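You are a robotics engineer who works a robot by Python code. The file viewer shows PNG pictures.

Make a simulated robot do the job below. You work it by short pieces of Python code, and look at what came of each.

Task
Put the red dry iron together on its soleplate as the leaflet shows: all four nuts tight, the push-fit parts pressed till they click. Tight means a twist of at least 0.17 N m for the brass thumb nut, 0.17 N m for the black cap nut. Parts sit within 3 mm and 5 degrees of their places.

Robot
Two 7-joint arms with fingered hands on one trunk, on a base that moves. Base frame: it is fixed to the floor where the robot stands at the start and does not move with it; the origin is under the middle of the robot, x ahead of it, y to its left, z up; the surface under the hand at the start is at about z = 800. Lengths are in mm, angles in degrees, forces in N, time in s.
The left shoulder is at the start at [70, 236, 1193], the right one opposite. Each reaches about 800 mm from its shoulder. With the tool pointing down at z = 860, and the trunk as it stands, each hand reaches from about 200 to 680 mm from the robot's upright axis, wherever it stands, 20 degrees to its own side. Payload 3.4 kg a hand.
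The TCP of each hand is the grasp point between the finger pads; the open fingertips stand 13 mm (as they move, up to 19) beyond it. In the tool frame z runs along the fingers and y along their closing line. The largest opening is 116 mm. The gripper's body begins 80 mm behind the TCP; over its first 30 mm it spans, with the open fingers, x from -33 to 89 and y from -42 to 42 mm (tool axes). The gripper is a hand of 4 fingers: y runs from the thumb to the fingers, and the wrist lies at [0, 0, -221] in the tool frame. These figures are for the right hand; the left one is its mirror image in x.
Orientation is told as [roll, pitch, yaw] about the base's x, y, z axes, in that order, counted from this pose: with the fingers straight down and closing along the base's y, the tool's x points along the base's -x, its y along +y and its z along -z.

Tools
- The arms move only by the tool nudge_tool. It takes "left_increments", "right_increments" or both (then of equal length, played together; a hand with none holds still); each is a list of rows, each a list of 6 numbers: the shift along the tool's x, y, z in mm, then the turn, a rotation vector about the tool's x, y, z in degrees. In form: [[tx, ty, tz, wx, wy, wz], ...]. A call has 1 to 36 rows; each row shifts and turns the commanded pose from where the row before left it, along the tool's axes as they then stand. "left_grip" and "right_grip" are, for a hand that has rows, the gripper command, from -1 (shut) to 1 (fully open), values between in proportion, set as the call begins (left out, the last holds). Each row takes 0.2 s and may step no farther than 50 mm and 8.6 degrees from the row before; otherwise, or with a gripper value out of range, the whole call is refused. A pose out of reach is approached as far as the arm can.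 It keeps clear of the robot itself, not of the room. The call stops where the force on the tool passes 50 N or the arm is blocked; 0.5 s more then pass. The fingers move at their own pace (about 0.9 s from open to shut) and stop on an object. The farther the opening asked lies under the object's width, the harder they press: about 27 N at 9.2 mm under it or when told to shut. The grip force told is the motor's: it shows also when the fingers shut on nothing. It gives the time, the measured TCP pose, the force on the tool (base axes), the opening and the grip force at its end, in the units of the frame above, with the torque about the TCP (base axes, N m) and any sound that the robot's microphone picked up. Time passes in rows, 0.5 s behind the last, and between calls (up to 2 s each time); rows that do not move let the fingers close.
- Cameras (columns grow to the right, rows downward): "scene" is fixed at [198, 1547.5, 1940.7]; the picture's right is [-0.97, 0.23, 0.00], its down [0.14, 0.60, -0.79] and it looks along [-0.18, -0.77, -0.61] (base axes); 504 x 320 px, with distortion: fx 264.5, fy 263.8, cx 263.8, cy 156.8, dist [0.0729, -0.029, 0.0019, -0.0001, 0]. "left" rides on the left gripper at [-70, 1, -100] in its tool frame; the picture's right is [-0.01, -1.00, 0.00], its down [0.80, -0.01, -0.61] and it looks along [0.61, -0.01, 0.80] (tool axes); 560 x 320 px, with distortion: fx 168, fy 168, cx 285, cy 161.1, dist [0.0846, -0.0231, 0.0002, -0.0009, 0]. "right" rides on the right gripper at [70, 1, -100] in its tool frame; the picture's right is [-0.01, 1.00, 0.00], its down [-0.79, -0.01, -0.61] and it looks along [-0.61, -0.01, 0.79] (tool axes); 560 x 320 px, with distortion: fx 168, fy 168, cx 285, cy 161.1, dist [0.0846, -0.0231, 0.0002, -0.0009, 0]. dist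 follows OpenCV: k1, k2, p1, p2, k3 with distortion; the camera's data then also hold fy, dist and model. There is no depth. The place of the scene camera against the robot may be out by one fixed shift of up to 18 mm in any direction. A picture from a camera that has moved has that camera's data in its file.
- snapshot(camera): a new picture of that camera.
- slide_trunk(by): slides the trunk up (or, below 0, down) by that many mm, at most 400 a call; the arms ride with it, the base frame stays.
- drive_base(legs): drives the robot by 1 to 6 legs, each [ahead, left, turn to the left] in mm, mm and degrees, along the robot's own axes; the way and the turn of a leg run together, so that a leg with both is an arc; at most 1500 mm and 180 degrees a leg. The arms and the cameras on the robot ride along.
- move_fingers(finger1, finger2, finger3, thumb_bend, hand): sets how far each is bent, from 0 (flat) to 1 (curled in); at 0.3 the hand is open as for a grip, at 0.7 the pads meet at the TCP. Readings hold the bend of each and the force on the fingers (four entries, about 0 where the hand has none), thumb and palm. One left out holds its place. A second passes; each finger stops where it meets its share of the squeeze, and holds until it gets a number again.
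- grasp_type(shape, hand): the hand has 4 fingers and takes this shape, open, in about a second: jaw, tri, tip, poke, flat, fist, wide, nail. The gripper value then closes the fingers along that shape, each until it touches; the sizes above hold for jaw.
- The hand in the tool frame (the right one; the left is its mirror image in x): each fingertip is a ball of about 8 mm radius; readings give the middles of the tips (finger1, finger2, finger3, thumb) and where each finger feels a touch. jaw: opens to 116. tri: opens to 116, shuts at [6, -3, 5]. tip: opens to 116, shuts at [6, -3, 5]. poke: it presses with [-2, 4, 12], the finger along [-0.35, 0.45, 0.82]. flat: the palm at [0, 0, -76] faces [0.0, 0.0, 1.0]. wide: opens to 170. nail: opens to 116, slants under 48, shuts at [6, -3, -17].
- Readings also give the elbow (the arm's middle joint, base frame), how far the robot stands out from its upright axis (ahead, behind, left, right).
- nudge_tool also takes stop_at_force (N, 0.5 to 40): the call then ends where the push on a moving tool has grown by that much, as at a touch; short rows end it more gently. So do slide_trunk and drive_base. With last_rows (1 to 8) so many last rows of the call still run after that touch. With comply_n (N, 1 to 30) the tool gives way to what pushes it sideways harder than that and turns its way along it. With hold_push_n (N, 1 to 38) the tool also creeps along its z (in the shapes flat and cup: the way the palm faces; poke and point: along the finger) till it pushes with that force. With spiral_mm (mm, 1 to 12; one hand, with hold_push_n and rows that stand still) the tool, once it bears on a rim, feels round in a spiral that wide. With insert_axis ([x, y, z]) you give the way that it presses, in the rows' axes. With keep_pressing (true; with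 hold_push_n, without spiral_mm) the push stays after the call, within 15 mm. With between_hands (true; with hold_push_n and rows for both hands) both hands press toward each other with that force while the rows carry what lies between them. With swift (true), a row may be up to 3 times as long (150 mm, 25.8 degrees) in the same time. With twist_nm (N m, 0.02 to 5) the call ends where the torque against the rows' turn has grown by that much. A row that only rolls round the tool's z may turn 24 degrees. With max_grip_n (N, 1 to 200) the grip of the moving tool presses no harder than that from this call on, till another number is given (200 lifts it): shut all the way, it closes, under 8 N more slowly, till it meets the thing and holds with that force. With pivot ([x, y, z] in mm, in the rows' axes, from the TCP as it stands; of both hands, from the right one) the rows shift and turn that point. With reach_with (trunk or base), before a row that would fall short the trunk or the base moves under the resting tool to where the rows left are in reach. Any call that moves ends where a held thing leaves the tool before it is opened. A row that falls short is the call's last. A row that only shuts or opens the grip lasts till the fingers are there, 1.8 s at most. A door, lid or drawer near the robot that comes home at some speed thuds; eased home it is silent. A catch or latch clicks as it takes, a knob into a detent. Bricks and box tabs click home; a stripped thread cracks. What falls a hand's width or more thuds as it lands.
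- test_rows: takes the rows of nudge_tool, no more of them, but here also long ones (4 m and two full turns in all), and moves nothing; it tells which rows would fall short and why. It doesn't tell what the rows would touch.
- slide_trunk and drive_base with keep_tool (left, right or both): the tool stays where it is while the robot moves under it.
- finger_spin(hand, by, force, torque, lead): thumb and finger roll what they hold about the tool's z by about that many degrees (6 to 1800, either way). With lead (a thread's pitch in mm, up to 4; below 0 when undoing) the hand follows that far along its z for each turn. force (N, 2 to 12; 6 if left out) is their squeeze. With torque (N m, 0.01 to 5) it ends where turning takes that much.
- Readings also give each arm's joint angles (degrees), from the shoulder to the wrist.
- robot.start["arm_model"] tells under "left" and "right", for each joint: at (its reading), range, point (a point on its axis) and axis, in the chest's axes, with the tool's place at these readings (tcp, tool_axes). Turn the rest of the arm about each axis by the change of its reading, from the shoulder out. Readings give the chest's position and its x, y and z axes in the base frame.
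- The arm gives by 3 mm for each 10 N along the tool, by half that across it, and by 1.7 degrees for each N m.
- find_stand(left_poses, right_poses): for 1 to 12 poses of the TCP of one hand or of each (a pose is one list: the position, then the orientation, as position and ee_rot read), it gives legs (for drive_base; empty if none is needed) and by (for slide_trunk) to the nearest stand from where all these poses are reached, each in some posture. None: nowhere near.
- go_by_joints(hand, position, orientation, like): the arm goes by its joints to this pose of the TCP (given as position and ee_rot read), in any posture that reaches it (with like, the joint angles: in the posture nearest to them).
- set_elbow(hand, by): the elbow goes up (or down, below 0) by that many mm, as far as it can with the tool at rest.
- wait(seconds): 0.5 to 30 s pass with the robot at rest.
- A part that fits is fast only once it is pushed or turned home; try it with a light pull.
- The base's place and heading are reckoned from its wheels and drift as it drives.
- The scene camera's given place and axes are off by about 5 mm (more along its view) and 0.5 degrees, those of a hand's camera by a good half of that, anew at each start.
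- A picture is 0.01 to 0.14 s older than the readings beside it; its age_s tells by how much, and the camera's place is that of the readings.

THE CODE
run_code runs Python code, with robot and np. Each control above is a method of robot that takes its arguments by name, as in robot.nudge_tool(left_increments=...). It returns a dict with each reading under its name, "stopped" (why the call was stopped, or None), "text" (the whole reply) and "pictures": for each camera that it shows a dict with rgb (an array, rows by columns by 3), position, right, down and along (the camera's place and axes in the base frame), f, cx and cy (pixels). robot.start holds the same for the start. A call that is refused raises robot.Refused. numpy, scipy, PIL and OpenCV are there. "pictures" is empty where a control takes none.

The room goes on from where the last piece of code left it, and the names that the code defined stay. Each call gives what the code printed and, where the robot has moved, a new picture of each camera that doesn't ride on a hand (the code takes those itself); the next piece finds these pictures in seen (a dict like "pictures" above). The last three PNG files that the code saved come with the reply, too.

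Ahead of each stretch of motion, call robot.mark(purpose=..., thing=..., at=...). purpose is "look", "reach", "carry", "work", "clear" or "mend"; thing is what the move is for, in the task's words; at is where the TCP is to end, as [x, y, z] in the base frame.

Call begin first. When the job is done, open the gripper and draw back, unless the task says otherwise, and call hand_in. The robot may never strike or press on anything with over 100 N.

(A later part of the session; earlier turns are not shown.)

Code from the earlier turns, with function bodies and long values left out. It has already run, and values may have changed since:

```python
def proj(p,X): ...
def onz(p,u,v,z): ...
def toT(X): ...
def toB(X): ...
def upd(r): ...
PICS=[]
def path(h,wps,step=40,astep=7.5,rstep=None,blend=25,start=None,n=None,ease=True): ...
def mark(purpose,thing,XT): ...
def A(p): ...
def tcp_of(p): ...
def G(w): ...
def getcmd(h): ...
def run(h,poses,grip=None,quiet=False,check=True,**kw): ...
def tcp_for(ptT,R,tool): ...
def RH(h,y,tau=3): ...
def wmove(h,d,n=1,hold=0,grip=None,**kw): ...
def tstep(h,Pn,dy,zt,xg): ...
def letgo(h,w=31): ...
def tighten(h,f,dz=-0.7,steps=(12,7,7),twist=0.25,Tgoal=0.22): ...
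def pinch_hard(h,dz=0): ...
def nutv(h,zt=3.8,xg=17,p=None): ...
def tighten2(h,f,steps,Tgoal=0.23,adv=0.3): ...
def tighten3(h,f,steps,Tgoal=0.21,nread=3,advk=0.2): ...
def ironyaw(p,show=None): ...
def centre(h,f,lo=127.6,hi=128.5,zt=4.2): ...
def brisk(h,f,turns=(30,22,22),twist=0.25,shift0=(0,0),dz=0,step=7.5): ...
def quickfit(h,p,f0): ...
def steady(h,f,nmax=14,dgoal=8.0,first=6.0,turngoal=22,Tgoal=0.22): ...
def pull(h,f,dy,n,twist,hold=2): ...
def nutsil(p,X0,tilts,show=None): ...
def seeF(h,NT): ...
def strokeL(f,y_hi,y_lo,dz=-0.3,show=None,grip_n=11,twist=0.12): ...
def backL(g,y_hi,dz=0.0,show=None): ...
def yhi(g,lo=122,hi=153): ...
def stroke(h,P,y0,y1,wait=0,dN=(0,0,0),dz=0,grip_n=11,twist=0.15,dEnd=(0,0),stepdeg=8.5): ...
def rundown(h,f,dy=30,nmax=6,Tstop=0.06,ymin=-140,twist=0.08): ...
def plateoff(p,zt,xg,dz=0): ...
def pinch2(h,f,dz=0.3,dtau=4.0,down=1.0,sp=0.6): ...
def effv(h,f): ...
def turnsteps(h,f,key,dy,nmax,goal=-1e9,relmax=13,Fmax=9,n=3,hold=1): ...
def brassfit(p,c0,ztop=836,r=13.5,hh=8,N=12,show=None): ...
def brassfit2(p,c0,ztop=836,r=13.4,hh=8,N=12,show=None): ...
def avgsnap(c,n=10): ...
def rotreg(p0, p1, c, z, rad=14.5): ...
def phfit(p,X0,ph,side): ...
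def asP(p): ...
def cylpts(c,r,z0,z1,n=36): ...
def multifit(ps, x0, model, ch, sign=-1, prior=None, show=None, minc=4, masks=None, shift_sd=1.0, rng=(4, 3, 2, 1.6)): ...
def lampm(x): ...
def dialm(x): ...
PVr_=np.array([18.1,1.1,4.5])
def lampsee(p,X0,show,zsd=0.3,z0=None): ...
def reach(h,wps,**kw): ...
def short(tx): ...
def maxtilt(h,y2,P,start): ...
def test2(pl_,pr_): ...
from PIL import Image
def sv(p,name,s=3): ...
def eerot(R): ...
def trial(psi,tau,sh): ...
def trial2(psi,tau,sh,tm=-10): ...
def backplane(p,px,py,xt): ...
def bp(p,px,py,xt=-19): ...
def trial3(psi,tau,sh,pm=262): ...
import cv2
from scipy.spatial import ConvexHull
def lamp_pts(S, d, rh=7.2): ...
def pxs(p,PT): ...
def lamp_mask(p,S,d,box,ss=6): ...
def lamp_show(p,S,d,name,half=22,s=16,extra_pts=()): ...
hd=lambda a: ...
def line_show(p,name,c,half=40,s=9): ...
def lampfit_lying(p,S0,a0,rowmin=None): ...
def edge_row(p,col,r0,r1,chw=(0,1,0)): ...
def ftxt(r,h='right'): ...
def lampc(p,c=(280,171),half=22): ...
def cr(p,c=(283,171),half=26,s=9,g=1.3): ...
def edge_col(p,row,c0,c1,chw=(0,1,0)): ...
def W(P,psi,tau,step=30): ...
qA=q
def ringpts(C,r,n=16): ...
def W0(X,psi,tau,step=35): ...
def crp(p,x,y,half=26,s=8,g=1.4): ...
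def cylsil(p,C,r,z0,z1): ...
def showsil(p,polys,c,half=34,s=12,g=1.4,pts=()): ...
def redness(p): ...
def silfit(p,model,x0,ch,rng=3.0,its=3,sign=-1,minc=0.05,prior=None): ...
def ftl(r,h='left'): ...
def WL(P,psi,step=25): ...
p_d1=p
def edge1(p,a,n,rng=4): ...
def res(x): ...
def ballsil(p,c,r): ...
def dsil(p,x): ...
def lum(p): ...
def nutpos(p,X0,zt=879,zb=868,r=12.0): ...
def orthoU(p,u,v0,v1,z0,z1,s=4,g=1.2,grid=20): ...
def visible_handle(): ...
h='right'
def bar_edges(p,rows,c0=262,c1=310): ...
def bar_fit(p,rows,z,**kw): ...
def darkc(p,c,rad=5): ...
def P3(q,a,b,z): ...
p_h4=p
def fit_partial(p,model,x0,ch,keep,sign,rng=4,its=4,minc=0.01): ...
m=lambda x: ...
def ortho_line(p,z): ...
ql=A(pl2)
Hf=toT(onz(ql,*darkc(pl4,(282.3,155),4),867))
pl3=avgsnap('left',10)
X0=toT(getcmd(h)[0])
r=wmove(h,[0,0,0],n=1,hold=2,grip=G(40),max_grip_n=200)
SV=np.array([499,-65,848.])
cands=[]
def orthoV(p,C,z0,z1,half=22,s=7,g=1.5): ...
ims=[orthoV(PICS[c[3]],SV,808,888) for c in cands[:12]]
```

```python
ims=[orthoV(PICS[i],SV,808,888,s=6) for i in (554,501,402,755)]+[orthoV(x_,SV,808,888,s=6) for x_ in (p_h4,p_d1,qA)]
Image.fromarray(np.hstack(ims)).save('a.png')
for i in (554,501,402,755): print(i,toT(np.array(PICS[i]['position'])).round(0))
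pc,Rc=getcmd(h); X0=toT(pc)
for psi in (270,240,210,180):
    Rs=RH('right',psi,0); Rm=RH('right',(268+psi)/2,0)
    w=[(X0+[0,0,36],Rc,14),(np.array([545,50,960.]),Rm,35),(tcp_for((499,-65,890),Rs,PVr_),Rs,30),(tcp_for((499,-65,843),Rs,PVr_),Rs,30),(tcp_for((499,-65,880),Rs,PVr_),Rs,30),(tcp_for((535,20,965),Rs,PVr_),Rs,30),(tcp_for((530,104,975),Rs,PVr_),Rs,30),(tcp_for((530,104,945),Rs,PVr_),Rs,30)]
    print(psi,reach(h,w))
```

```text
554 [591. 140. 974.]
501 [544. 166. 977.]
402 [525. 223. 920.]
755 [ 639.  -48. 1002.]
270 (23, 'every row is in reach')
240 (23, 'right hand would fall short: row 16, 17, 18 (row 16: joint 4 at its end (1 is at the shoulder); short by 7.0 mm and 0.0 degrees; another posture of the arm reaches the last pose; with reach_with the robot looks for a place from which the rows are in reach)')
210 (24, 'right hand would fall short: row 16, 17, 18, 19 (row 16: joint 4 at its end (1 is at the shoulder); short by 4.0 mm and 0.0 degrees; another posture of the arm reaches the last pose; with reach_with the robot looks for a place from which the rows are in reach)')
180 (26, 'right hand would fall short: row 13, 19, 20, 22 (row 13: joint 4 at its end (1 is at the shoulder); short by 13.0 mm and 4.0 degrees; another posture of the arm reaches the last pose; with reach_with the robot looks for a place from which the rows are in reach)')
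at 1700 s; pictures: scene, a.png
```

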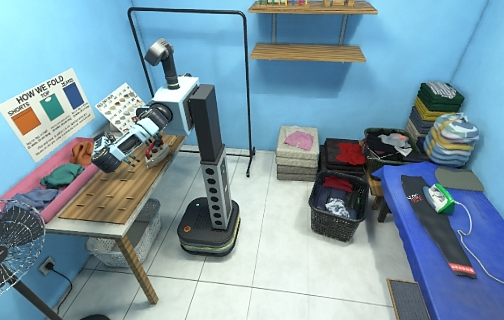

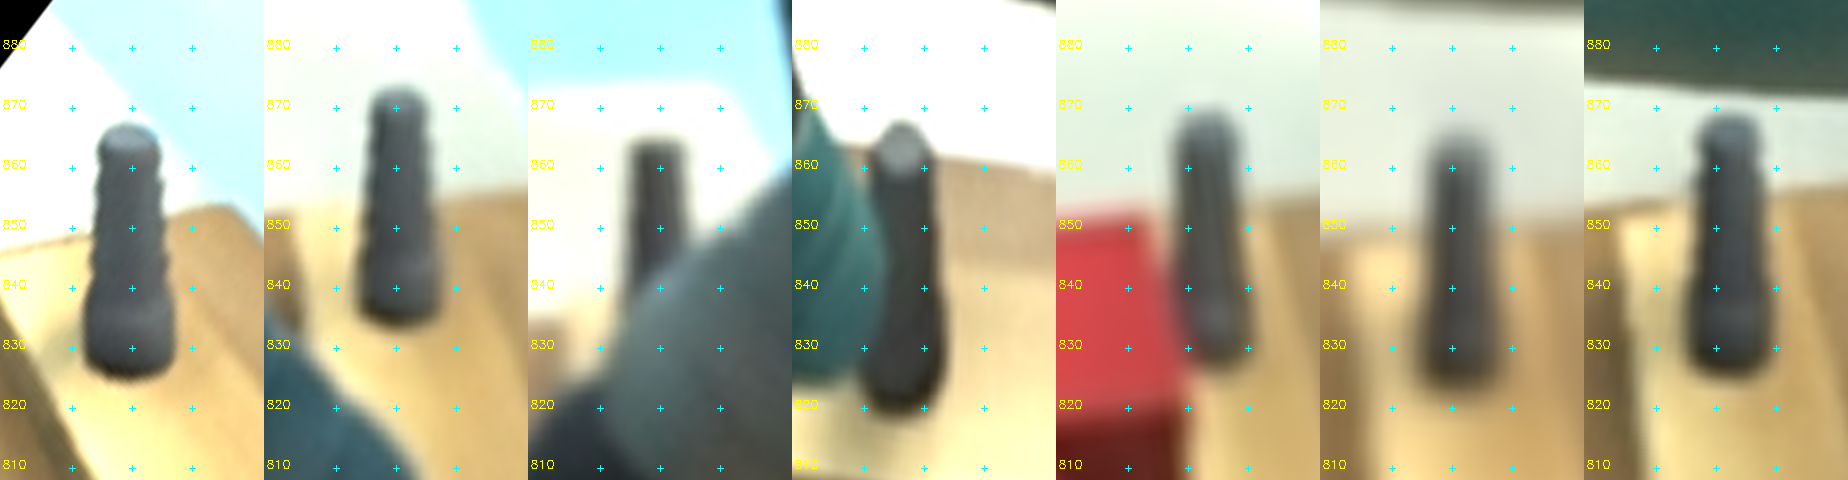

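```python
Rs=RH('right',269,2)
Xs=tcp_for((499,-68,878),Rs,PVr_)
w=[(X0+[0,0,36],Rc,14),(np.array([545,50,960.]),Rs,35),(Xs+[10,25,35],Rs,30),(Xs,Rs,15)]
print(reach(h,w))
mark('reach','cord sleeve',tcp_for((499,-68,845),Rs,PVr_))
r=run(h,path(h,w[:1],n=4)); 
p=avgsnap('right',6); p_blk=p
r=run(h,path(h,w[1:],n=12),grip=G(28)); print(r.get('heard'))
p=avgsnap('right',8); p_s0=p; sv(p,'r.png'); sv(p_blk,'r1.png')
```

```text
(14, 'every row is in reach')
right t 1701.3 T [532.5 180.  961. ] rpyT [  0.3   0.  -91. ] F [ 0.1  0.9 -0.1] Tq [-0.03, -0.0, 0.03] w 39.9 ff 0.0 [0.1, 0.0, 0.0, 0.1, 0.0, 0.1] q [59.0, 27.0, -82.0, 127.0, -117.0, 101.0, -84.0] stopped None
right t 1704.2 T [496.2 -86.6 883.2] rpyT [  0.   -1.9 -90.8] F [-0.2  0.3 -0.4] Tq [0.04, -0.0, 0.0] w 27.4 ff 0.0 [0.0, 0.0, 0.1, 0.1, 0.1, 0.0] q [45.0, 89.0, -85.0, 140.0, -125.0, 68.0, -120.0] stopped None
None
at 1704 s; pictures: scene, r.png, r1.png
```

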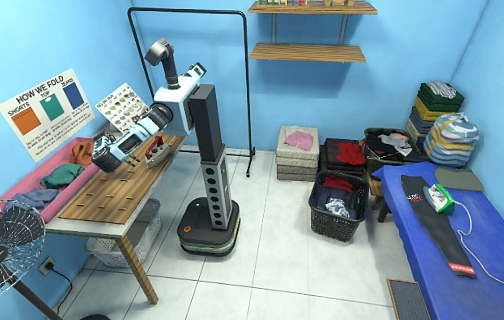

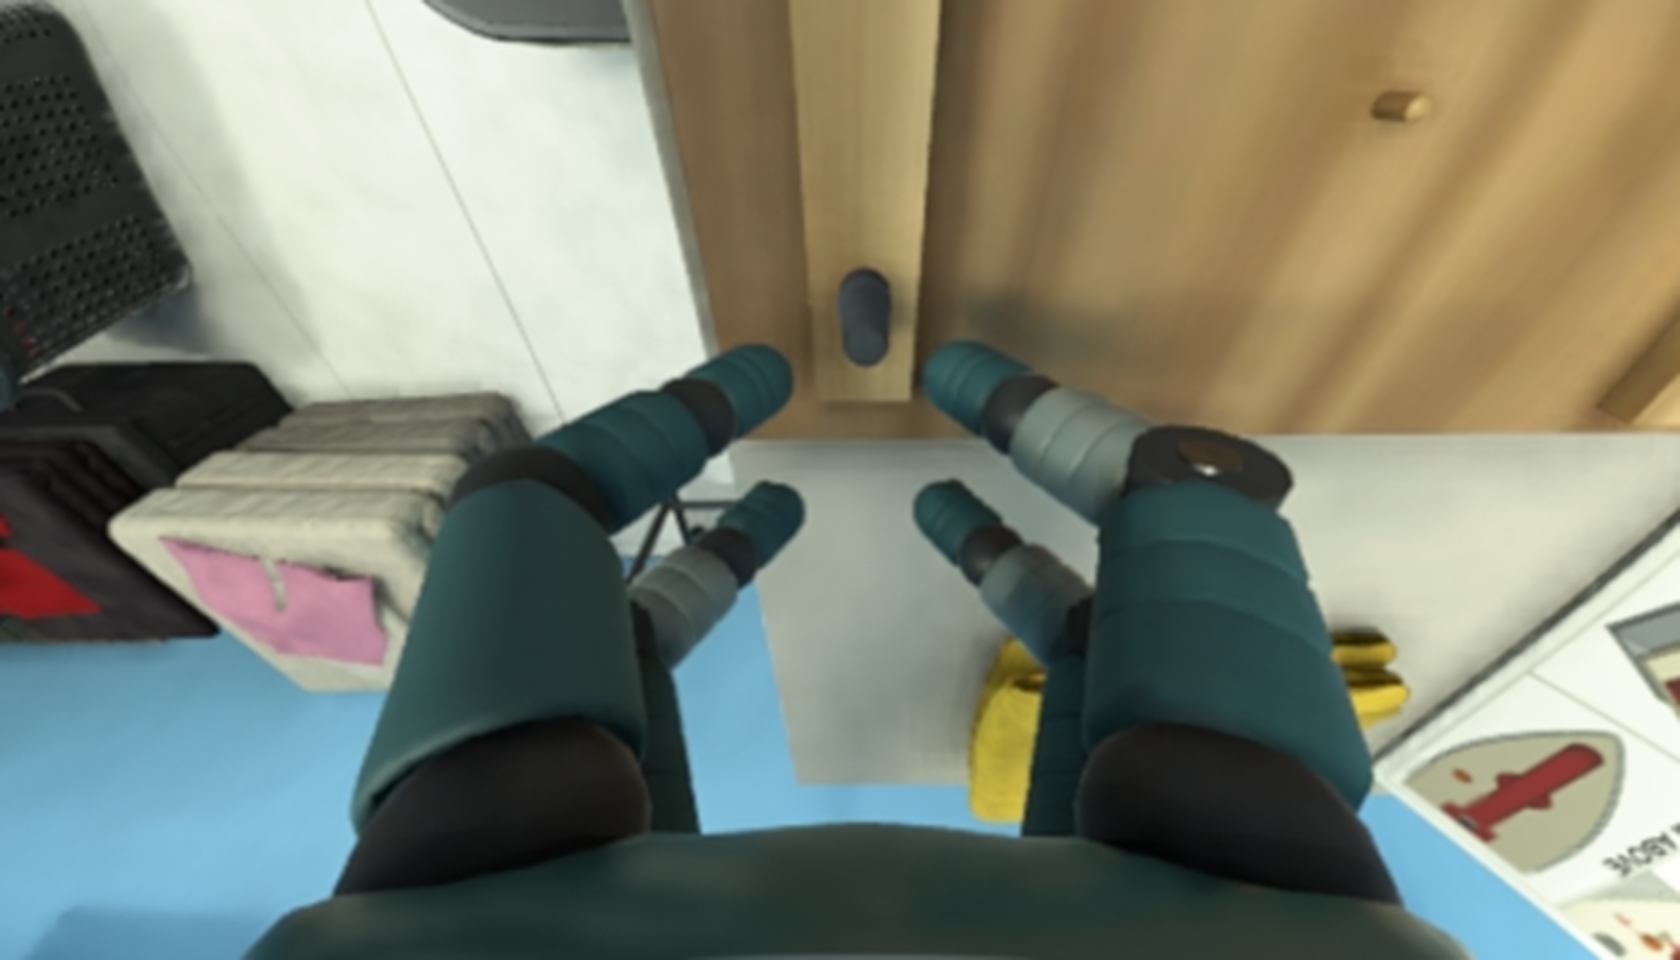

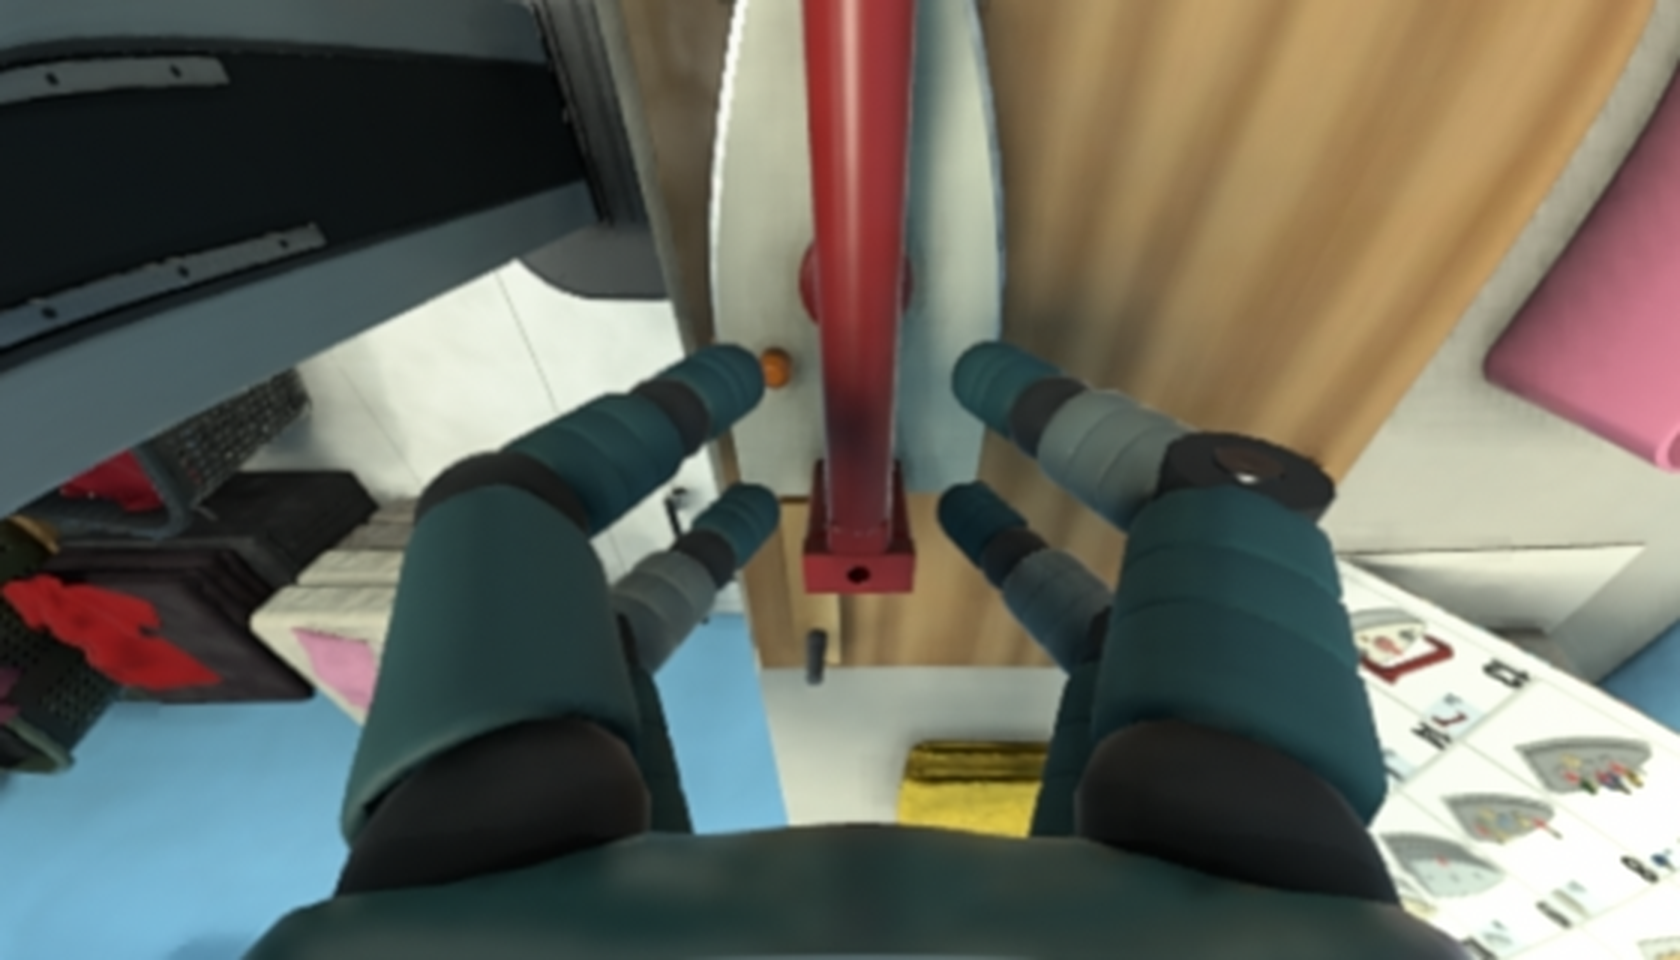

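```python
SP=[(0,7.3),(8,7.4),(12,6.6),(33,5.3),(36.5,4.6)]
def slv(q,x,tilt=(0,0)):
    th=np.linspace(0,2*np.pi,32,endpoint=False)
    P=np.vstack([np.c_[x[0]+tilt[0]*s+r*np.cos(th),x[1]+tilt[1]*s+r*np.sin(th),np.full(32,x[2]+s)] for s,r in SP])
    o=toB(np.zeros(3)); M=np.array([toB(k)-o for k in np.eye(3)]); uv=proj(q,P@M+o)[:,:2]
    return uv[ConvexHull(uv).vertices]
def warm(p):
    im=p['rgb'].astype(float); return (im[...,0]-im[...,2])/(im.sum(2)/3+30)
q=A(p); pt,Rt=tcp_of(p); Pn=toT(pt+Rt@PVr_); print('pinch',Pn)
ims=[]
for zb in (824.5,826.5,828.5):
    m=lambda x:slv(q,[x[0],x[1],zb]); x,E=fit_partial(p,m,[499,-68],lum(p),lambda a:True,1,rng=3); 
    rs=np.array([cv2.pointPolygonTest(m(x).astype(np.float32),(float(e[0]),float(e[1])),True) for e in E]); print(zb,x,np.abs(rs).mean().round(2),rs.mean().round(2))
    ims.append(showsil(p,[m(x)],(288,106),half=24,s=12,g=1.6,pts=E))
Image.fromarray(np.hstack(ims)).save('a.png')
```

```text
pinch [496.9 -69.1 878.6]
824.5 [498.5 -69.8] 0.51 -0.51
826.5 [498.5 -69. ] 0.37 -0.37
828.5 [498.5 -68.3] 0.2 -0.18
at 1704 s; pictures: a.png
```

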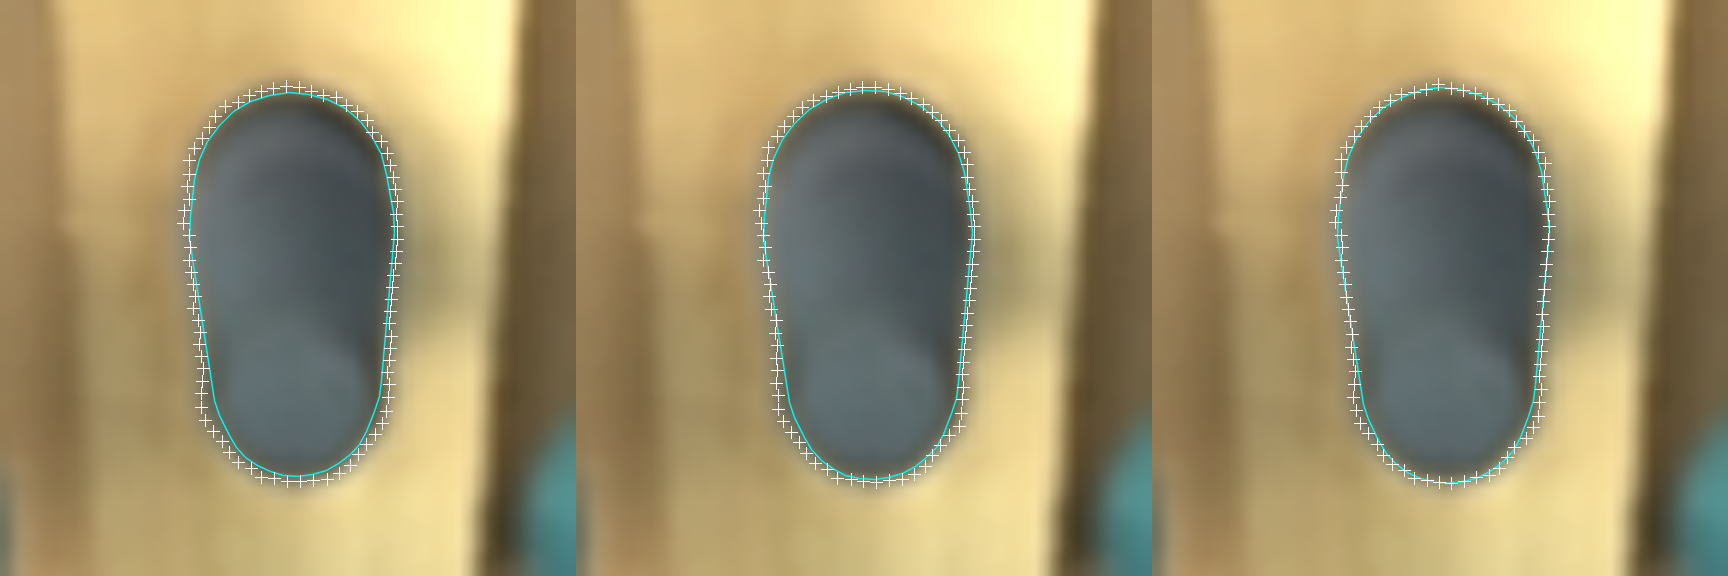

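```python
r=wmove(h,[1.6,0.4,-14],n=3); 
r=wmove(h,[0,0,-17],n=5,stop_at_force=3); ftl(r,'right')
p=avgsnap('right',10); p_s1=p; q=A(p); pt,Rt=tcp_of(p); Pn=toT(pt+Rt@PVr_); print('pinch',Pn)
ims=[]
for zb in (824.5,826.5,828.5):
    m=lambda x:slv(q,[x[0],x[1],zb]); x,E=fit_partial(p,m,[498.5,-68.5],lum(p),lambda a:True,1,rng=3); 
    rs=np.array([cv2.pointPolygonTest(m(x).astype(np.float32),(float(e[0]),float(e[1])),True) for e in E]); print(zb,x,np.abs(rs).mean().round(2),rs.mean().round(2))
    ims.append(showsil(p,[m(x)],(286,122),half=32,s=9,g=1.6,pts=E))
Image.fromarray(np.hstack(ims)).save('a.png')
for nm,pp in (('s0',p_s0),('s1',p_s1)):
    qq=A(pp); g=lum(pp)
    print(nm,'TCP',toT(tcp_of(pp)[0]))
```

```text
right t 1705.5 T [499.1 -86.  871.6] rpyT [  0.   -1.9 -90.8] F [-0.4 -0.3 -0.2] Tq [0.01, -0.01, -0.02] w 27.4 ff 0.0 [0.1, 0.1, 0.0, 0.0, 0.0, 0.0] q [44.0, 87.0, -86.0, 138.0, -127.0, 67.0, -120.0] stopped None
right t 1707.0 T [498.5 -86.4 853.2] rpyT [ -0.  -2. -91.] F [-1.2  0.3 -0.3] Tq [0.02, 0.01, 0.01] w 27.4 ff 0.0 [0.1, 0.0, 0.0, 0.0, 0.0, 0.1] q [42.0, 85.0, -87.0, 135.0, -129.0, 65.0, -119.0] stopped None
1707.0 [[19.1, 21.5, 5.4], [-18.6, 22.2, 5.1], [-19.1, -21.8, 4.6], [17.7, -21.5, 5.4]] [0.1, 0.0, 0.0, 0.0, 0.0, 0.1] None [-1.0, 0.7, -0.3]
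pinch [497.4 -68.9 847.4]
824.5 [496.6 -68.4] 0.85 -0.85
826.5 [496.7 -67.6] 0.59 -0.59
828.5 [496.7 -66.6] 0.31 -0.3
s0 TCP [495.5 -87.  883.7]
s1 TCP [496.  -86.8 852.5]
at 1707 s; pictures: scene, a.png
```

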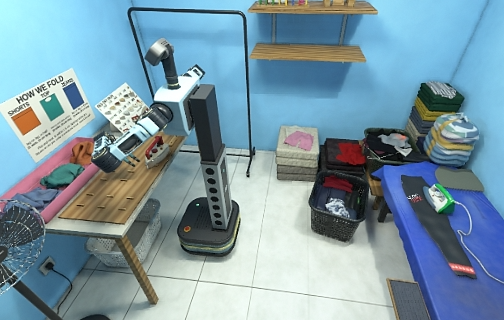

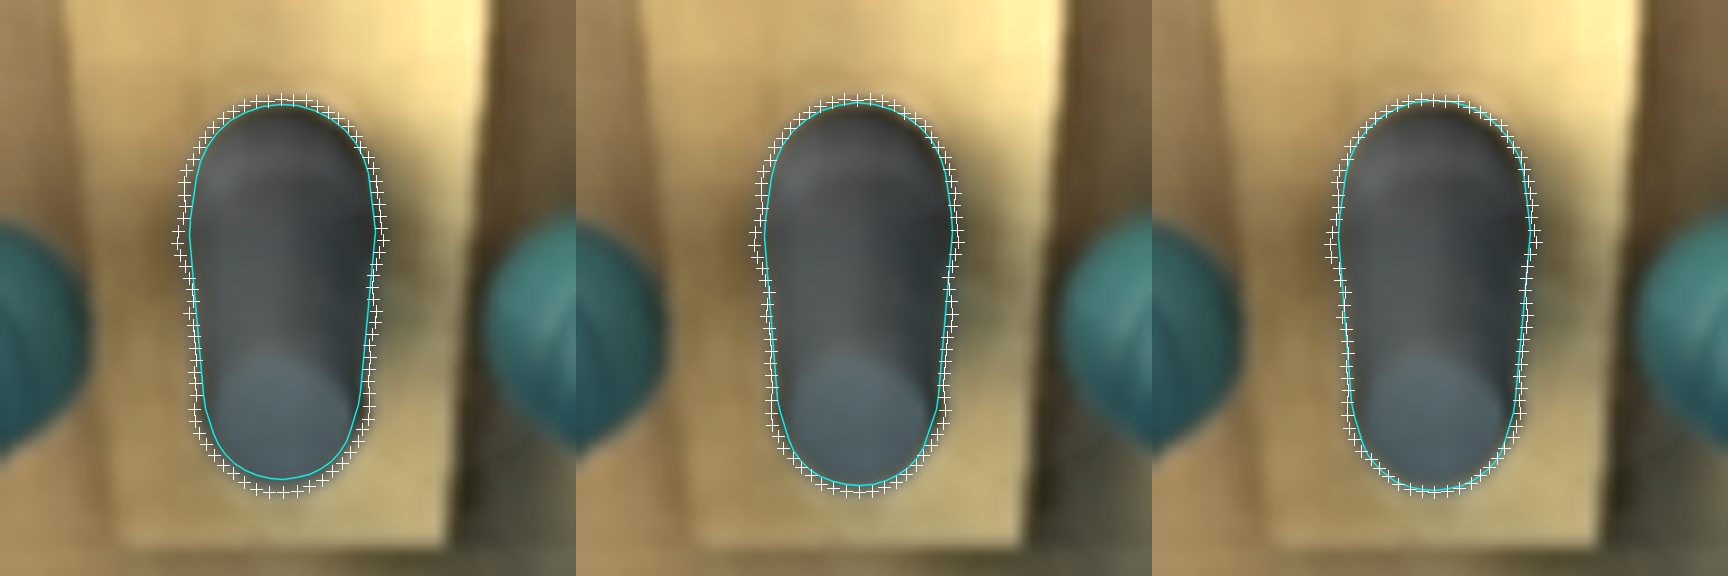

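```python
r=wmove(h,[0,2.0,0],n=2)
p=avgsnap('right',6); p_s2=p; q=A(p); pt,Rt=tcp_of(p); Pn=toT(pt+Rt@PVr_)
m=lambda x:slv(q,[x[0],x[1],Pn[2]-19]); x,E=fit_partial(p,m,Pn[:2],lum(p),lambda a:True,1,rng=3); print('offset for base 19 below the pinch',x-Pn[:2])
```

```text
right t 1707.9 T [499.4 -85.5 853. ] rpyT [ -0.  -2. -91.] F [0.2 0.5 0.8] Tq [-0.0, -0.02, 0.0] w 27.4 ff 0.1 [0.0, 0.0, 0.0, 0.1, 0.0, 0.0] q [42.0, 84.0, -87.0, 135.0, -130.0, 65.0, -119.0] stopped None
offset for base 19 below the pinch [-0.4  0.3]
at 1708 s; pictures: scene
```

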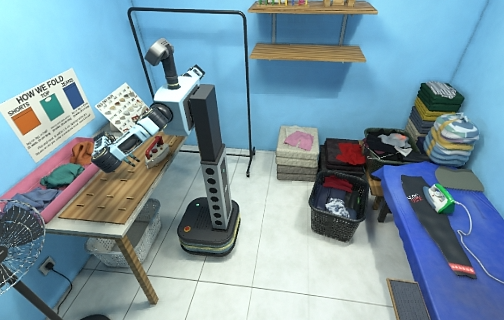

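```python
r=wmove(h,[0,0,0],n=1,hold=9,grip=-1,max_grip_n=3); ftl(r,'right')
for i in range(2):
    if r['right_finger forces'][0]>1.5 and r['right_finger forces'][4]>1.5: break
    r=robot.wait(seconds=1.0); upd(r); ftl(r,'right')
p=avgsnap('right',8); p_s3=p; q=A(p); pt,Rt=tcp_of(p); Pn=toT(pt+Rt@PVr_)
Image.fromarray(np.hstack([showsil(p_s2,[],(286,122),half=32,s=12,g=1.6),showsil(p,[],(286,122),half=32,s=12,g=1.6)])).save('a.png')
```

```text
right t 1710.7 T [498.3 -84.9 852.2] rpyT [  0.   -2.1 -90.9] F [-0.  -0.5  0.2] Tq [0.02, -0.02, -0.01] w 3.6 ff 2.9 [3.3, 0.1, 0.0, 0.0, 3.3, 0.0] q [42.0, 85.0, -87.0, 135.0, -129.0, 65.0, -119.0] stopped None
1710.7 [[19.0, 11.9, 5.0], [-19.0, 5.4, 6.1], [-18.9, -7.7, 5.7], [18.8, -13.5, 4.6]] [3.3, 0.1, 0.0, 0.0, 3.3, 0.0] [[17.0, 6.2, 6.2], None, None, [16.9, -6.9, 6.1]] [-0.2, -0.5, 0.2]
at 1711 s; pictures: scene, a.png
```

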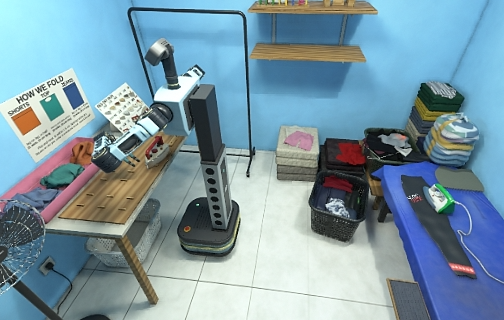

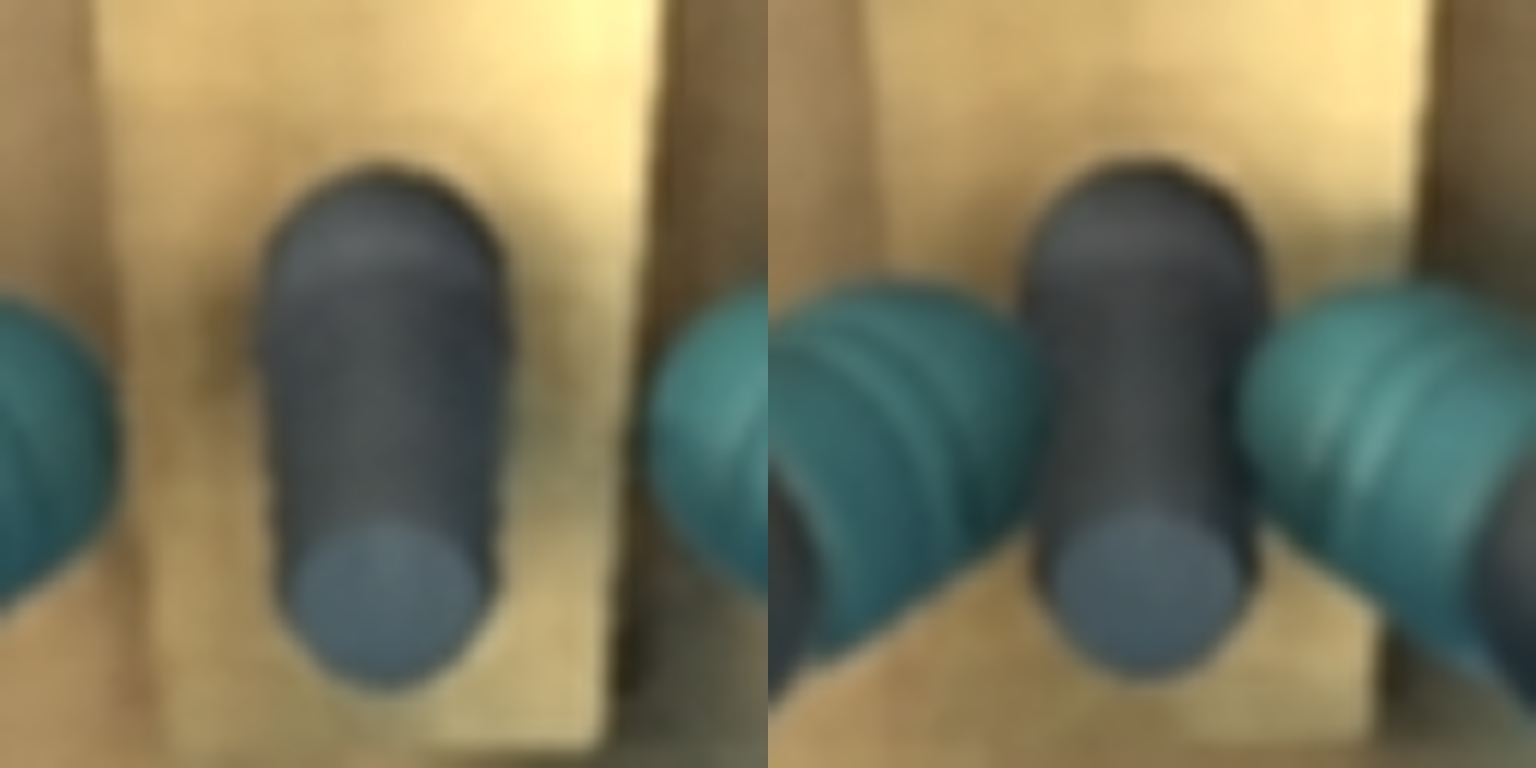

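```python
for i in range(3):
    r=robot.wait(seconds=0.5); upd(r); print(r['right_touch'][0],r['right_touch'][3],r['right_fingertips'][0],r['right_fingertips'][3],r['right_finger forces'],r['right_mean force'])
```

```text
[16.7, 5.8, 6.2] [16.8, -6.9, 5.4] [19.0, 11.9, 5.0] [18.8, -13.5, 4.6] [3.1, 0.0, 0.0, 0.0, 3.3, 0.1] [-0.41, -0.09, 0.17]
[16.9, 6.0, 5.2] [17.6, -6.7, 6.9] [19.0, 11.9, 5.0] [18.8, -13.5, 4.6] [3.1, 0.0, 0.1, 0.1, 3.3, 0.0] [-0.14, -0.39, 0.28]
[17.3, 5.8, 5.2] [17.4, -6.8, 6.0] [19.0, 11.9, 5.0] [18.8, -13.5, 4.6] [3.3, 0.0, 0.1, 0.0, 3.3, 0.0] [-0.37, 0.27, 0.28]
at 1712 s; pictures: scene
```

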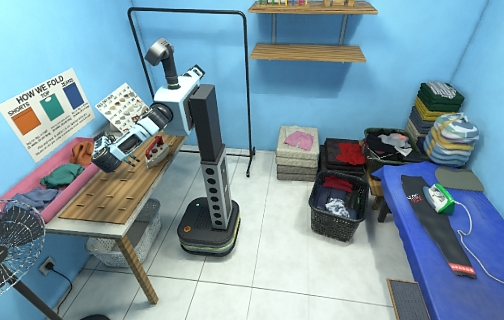

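```python
mark('mend','cord sleeve',toT(getcmd(h)[0])+[0,-3.4,0])
r=wmove(h,[0,0,0],n=1,hold=1,grip=G(18))
r=wmove(h,[0,-3.4,0],n=3)
p=avgsnap('right',6); p_s4=p; q=A(p); pt,Rt=tcp_of(p); Pn=toT(pt+Rt@PVr_)
m=lambda x:slv(q,[x[0],x[1],Pn[2]-19]); x,E=fit_partial(p,m,Pn[:2]+[0,3],lum(p),lambda a:a[1]<113 or a[1]>136,1,rng=3); print('offset for base 19 below the pinch',x-Pn[:2])
Image.fromarray(np.hstack([showsil(p_s2,[],(286,122),half=32,s=12,g=1.6),showsil(p,[m(x)],(286,122),half=32,s=12,g=1.6)])).save('a.png')
```

```text
right t 1713.4 T [498.4 -84.9 852.1] rpyT [  0.   -2.1 -90.9] F [ 0.2 -0.7  0.2] Tq [0.06, 0.02, 0.01] w 18.2 ff 0.0 [0.0, 0.0, 0.0, 0.1, 0.1, 0.0] q [42.0, 85.0, -87.0, 135.0, -129.0, 65.0, -119.0] stopped None
right t 1714.4 T [499.4 -88.1 853.5] rpyT [  0.   -2.1 -90.9] F [-1.1  0.  -0.8] Tq [0.01, 0.0, -0.01] w 18.3 ff 0.1 [0.1, 0.1, 0.1, 0.0, 0.1, 0.1] q [42.0, 85.0, -87.0, 135.0, -129.0, 65.0, -119.0] stopped None
offset for base 19 below the pinch [-0.9  3.5]
at 1714 s; pictures: scene, a.png
```

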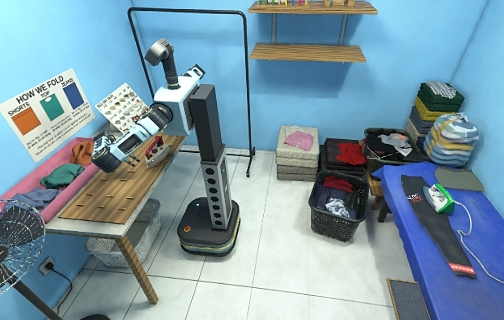

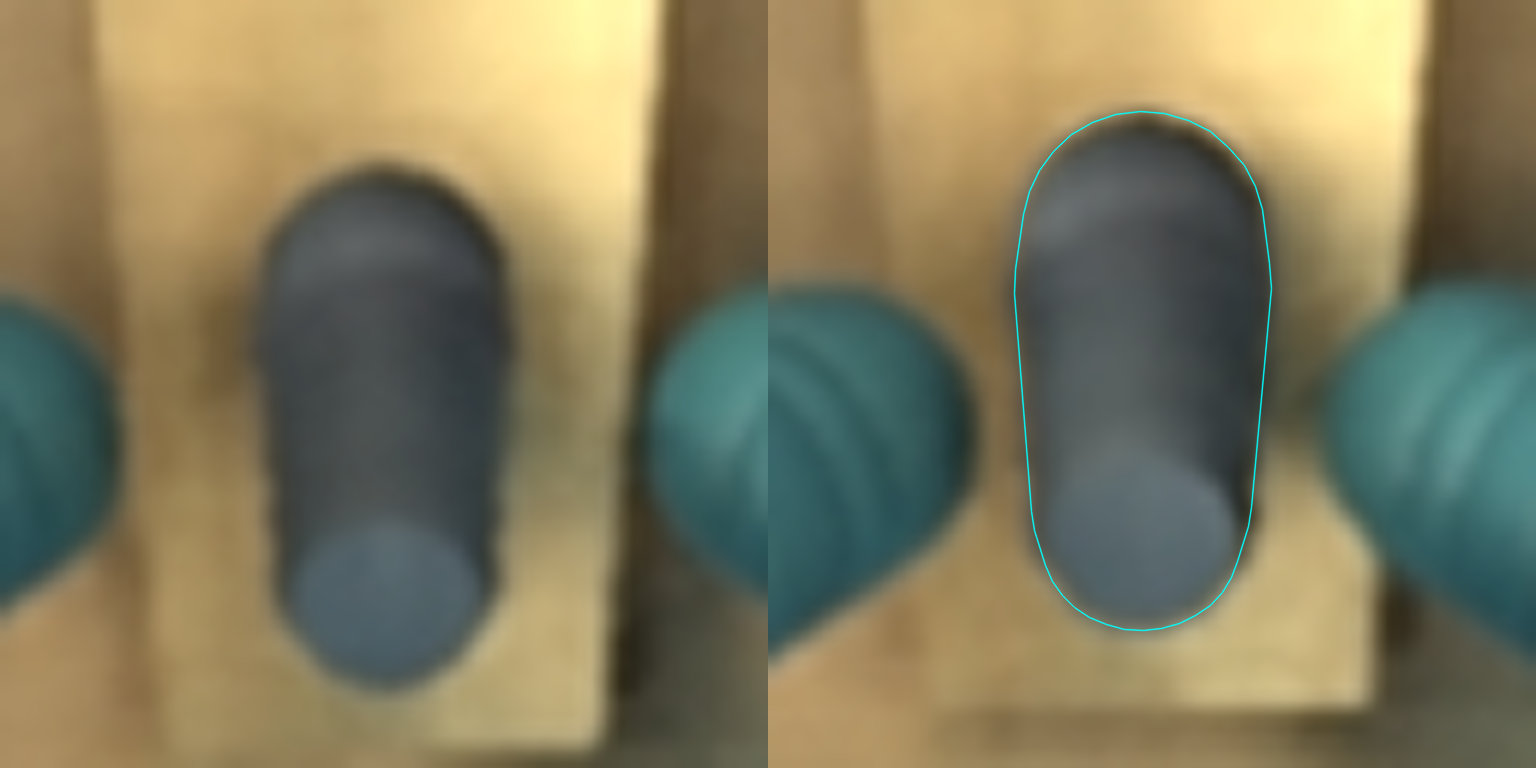

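```python
r=wmove(h,[0,0,0],n=1,hold=6,grip=-1,max_grip_n=3); ftl(r,'right')
for i in range(2):
    r=robot.wait(seconds=0.5); upd(r); print(r.get('right_touch'),r['right_fingertips'][0],r['right_fingertips'][3],r['right_finger forces'],r['right_mean force'])
p=avgsnap('right',8); p_s5=p
Image.fromarray(np.hstack([showsil(p_s3,[],(286,122),half=32,s=12,g=1.6),showsil(p,[],(286,122),half=32,s=12,g=1.6)])).save('a.png')
```

```text
right t 1716.2 T [499.5 -88.5 853.5] rpyT [  0.   -2.1 -90.9] F [0.8 0.8 0.5] Tq [-0.01, -0.03, 0.01] w 6.2 ff 3.5 [3.8, 0.1, 0.0, 0.0, 3.6, 0.0] q [42.0, 85.0, -87.0, 135.0, -129.0, 65.0, -119.0] stopped None
1716.2 [[19.1, 13.0, 5.5], [-20.0, 7.4, 3.9], [-18.5, -5.5, 3.8], [18.9, -13.0, 5.2]] [3.8, 0.1, 0.0, 0.0, 3.6, 0.0] [[19.7, 6.2, 6.1], None, None, [20.2, -6.8, 5.0]] [1.0, 0.5, 0.5]
[[20.2, 6.6, 6.3], None, None, [20.7, -6.0, 4.8]] [19.1, 13.0, 5.5] [18.9, -13.0, 5.2] [3.8, 0.0, 0.0, 0.0, 3.4, 0.0] [0.17, 0.31, 0.4]
[[19.2, 6.1, 6.4], None, None, [20.0, -6.2, 5.4]] [19.1, 13.0, 5.5] [18.9, -13.0, 5.2] [3.7, 0.1, 0.0, 0.0, 3.4, 0.0] [0.04, -0.11, 0.04]
at 1717 s; pictures: scene, a.png
```

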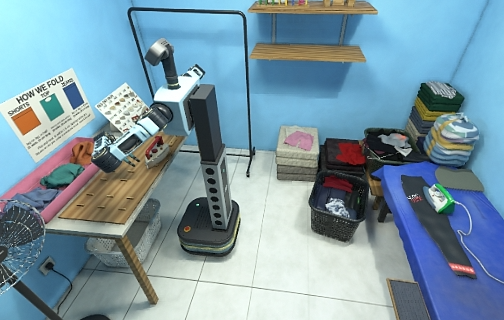

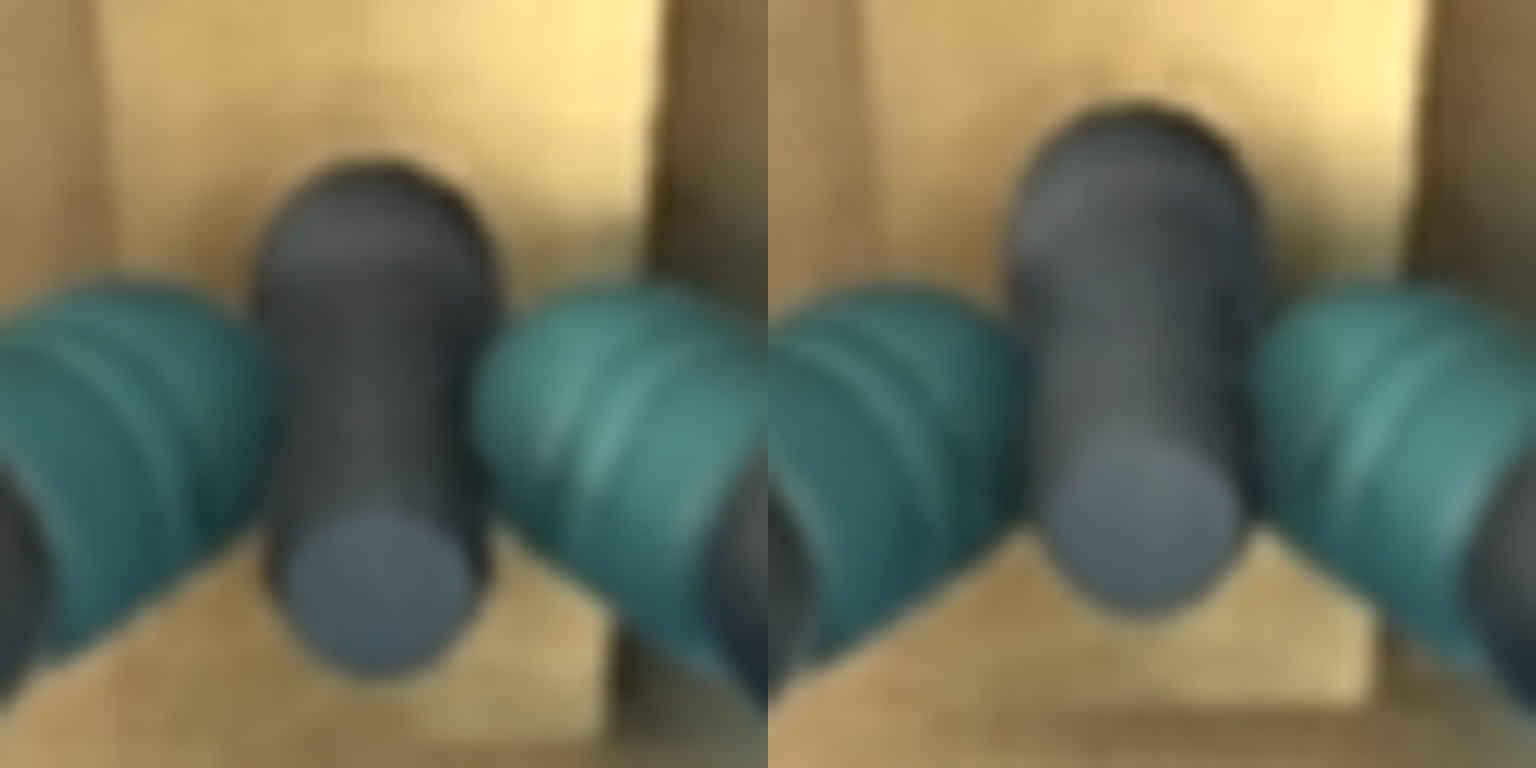

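```python
mark('carry','cord sleeve',tcp_for((530,104,948),Rs,PVr_))
r=wmove(h,[0,0,14],n=7,max_grip_n=2.2,stop_at_force=3); ftl(r,'right'); q1_=avgsnap('right',3)
r=wmove(h,[0,0,14],n=3); ftl(r,'right'); p=avgsnap('right',8); p_s6=p
Image.fromarray(np.hstack([showsil(x_,[],(286,118),half=32,s=9,g=1.6) for x_ in (p_s5,q1_,p)])).save('a.png')
```

```text
right t 1719.1 T [499.2 -87.8 866.9] rpyT [ -0.  -2. -91.] F [ 0.  -0.1 -0.9] Tq [0.04, 0.0, 0.0] w 6.1 ff 1.9 [3.1, 0.1, 0.0, 0.0, 3.1, 0.1] q [43.0, 87.0, -86.0, 137.0, -127.0, 66.0, -120.0] stopped None
1719.1 [[19.1, 13.0, 5.5], [-20.0, 7.4, 3.9], [-19.3, -7.2, 4.4], [18.9, -13.0, 5.2]] [3.1, 0.1, 0.0, 0.0, 3.1, 0.1] [[19.8, 6.1, 4.9], None, None, [20.3, -7.5, 5.2]] [0.0, -0.1, -0.9]
right t 1720.1 T [499.3 -88.6 880. ] rpyT [  0.   -2.  -90.8] F [0.2 0.1 0.3] Tq [-0.03, 0.03, -0.01] w 6.1 ff 2.5 [3.0, 0.1, 0.1, 0.0, 3.1, 0.1] q [44.0, 88.0, -85.0, 139.0, -125.0, 67.0, -121.0] stopped None
1720.1 [[19.1, 13.0, 5.5], [-20.0, 7.4, 3.9], [-19.3, -7.2, 4.4], [18.9, -13.0, 5.2]] [3.0, 0.1, 0.1, 0.0, 3.1, 0.1] [[20.2, 5.6, 6.2], None, None, [20.3, -6.4, 4.2]] [0.2, 0.0, 0.3]
at 1720 s; pictures: scene, a.png
```

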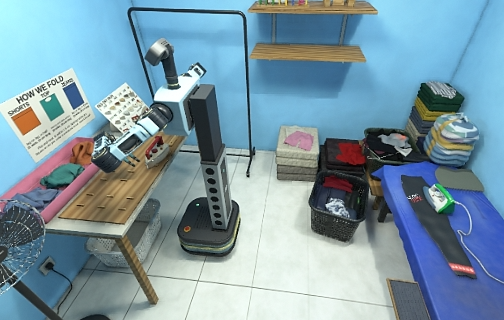

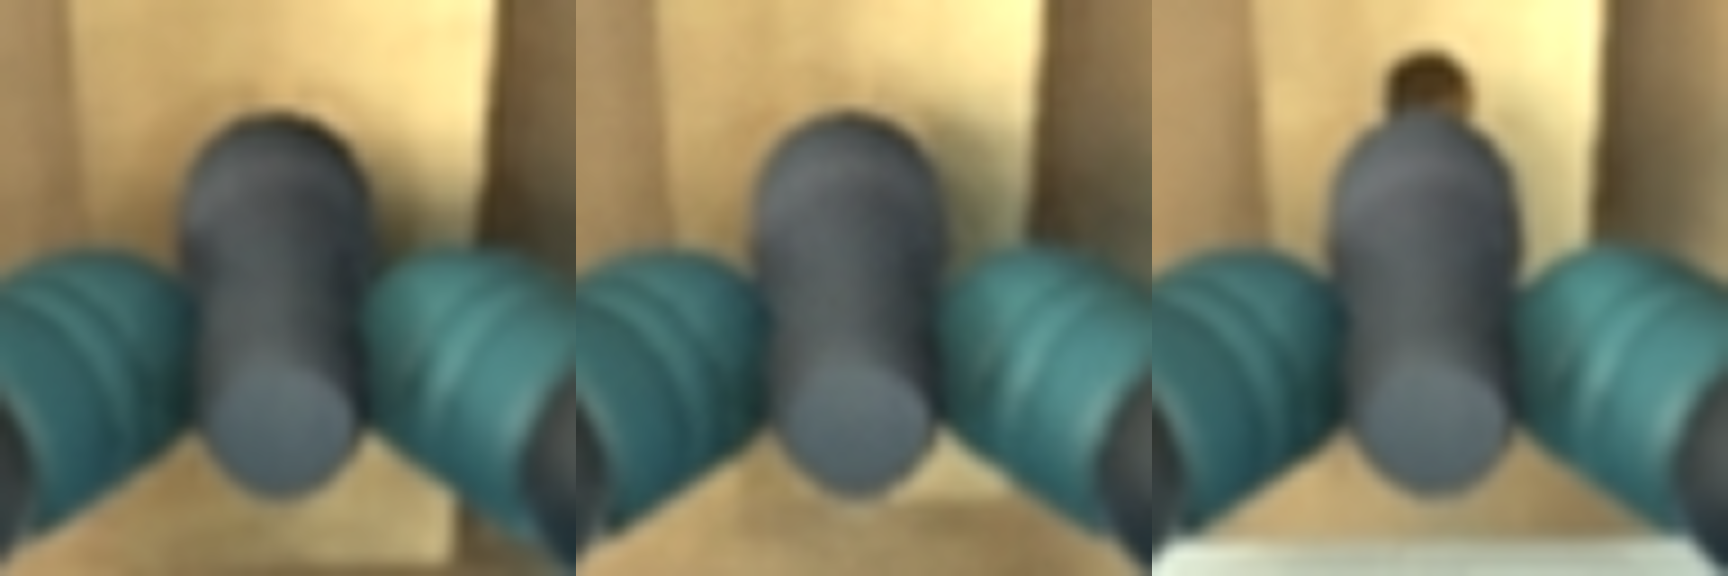

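```python
q=A(p); pt,Rt=tcp_of(p); Pn=toT(pt+Rt@PVr_); print('pinch',Pn)
ims=[]
m=lambda x:cylsil(q,x,x[2],824.4,824.5); xh,E=fit_partial(p,m,list(toT(onz(q,284.1,96.3,824.5))[:2])+[4.2],lum(p),lambda a:a[1]<97.5,1,rng=2.5); print('strip hole',xh,xh[:2]-Pn[:2], proj(q,toB(np.array([xh[0],xh[1],824.5]))))
HOFF=xh[:2]-Pn[:2]
cb=darkc(p_blk,(285.7,191),4); qb=A(p_blk); print([toT(onz(qb,*cb,z)) for z in (925,927.5,930)])
Hb=np.array([530.3,104.5,927.5])
Xb=tcp_for(Hb+[-HOFF[0],-HOFF[1],50.5],Rs,PVr_)
w=[(tcp_for((520,-45,930),Rs,PVr_),Rs,22),(tcp_for((536,25,976),Rs,PVr_),Rs,22),(Xb,Rs,16)]
print(reach(h,w))
Image.fromarray(showsil(p,[m(xh)],(286,104),half=20,s=14,g=1.4,pts=E)).save('a.png')
```

```text
pinch [499.2 -71.4 875.1]
strip hole [497.7 -69.6   4.3] [-1.5  1.8] [284.3  96.5]
[array([530.9, 102. , 925. ]), array([530.9, 104.7, 927.5]), array([531. , 107.4, 930. ])]
(13, 'every row is in reach')
at 1720 s; pictures: scene, a.png
```

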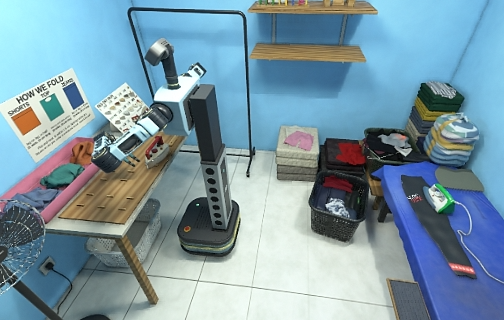

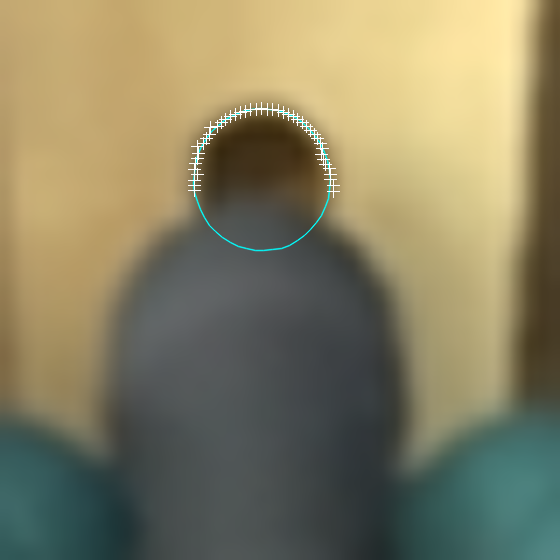

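```python
r=run(h,path(h,w,n=17)); ftl(r,'right')
p=avgsnap('right',8); p_s7=p; q=A(p); pt,Rt=tcp_of(p); Pn=toT(pt+Rt@PVr_); print('pinch',Pn); sv(p,'r.png')
pl=avgsnap('left',8)
Image.fromarray(np.hstack([showsil(x_,[],(286,112),half=36,s=12,g=1.5) for x_ in (p_s6,p)])).save('a.png')
Image.fromarray(showsil(pl,[],(325,210),half=45,s=10,g=1.2)).save('b.png')
```

```text
right t 1723.9 T [528.8  84.7 983. ] rpyT [  0.1  -2.1 -91. ] F [-0.7  0.9  0.5] Tq [-0.03, 0.01, 0.02] w 6.1 ff 2.4 [2.9, 0.0, 0.0, 0.0, 2.9, 0.0] q [60.0, 48.0, -77.0, 140.0, -110.0, 101.0, -91.0] stopped None
1723.9 [[19.1, 13.0, 5.5], [-20.0, 7.4, 3.9], [-19.3, -7.2, 4.4], [18.9, -13.0, 5.2]] [2.9, 0.0, 0.0, 0.0, 2.9, 0.0] [[19.5, 6.2, 6.0], None, None, [19.8, -7.3, 4.3]] [-0.3, 1.1, 0.5]
pinch [528.8 101.6 979. ]
at 1724 s; pictures: scene, r.png, a.png, b.png
```

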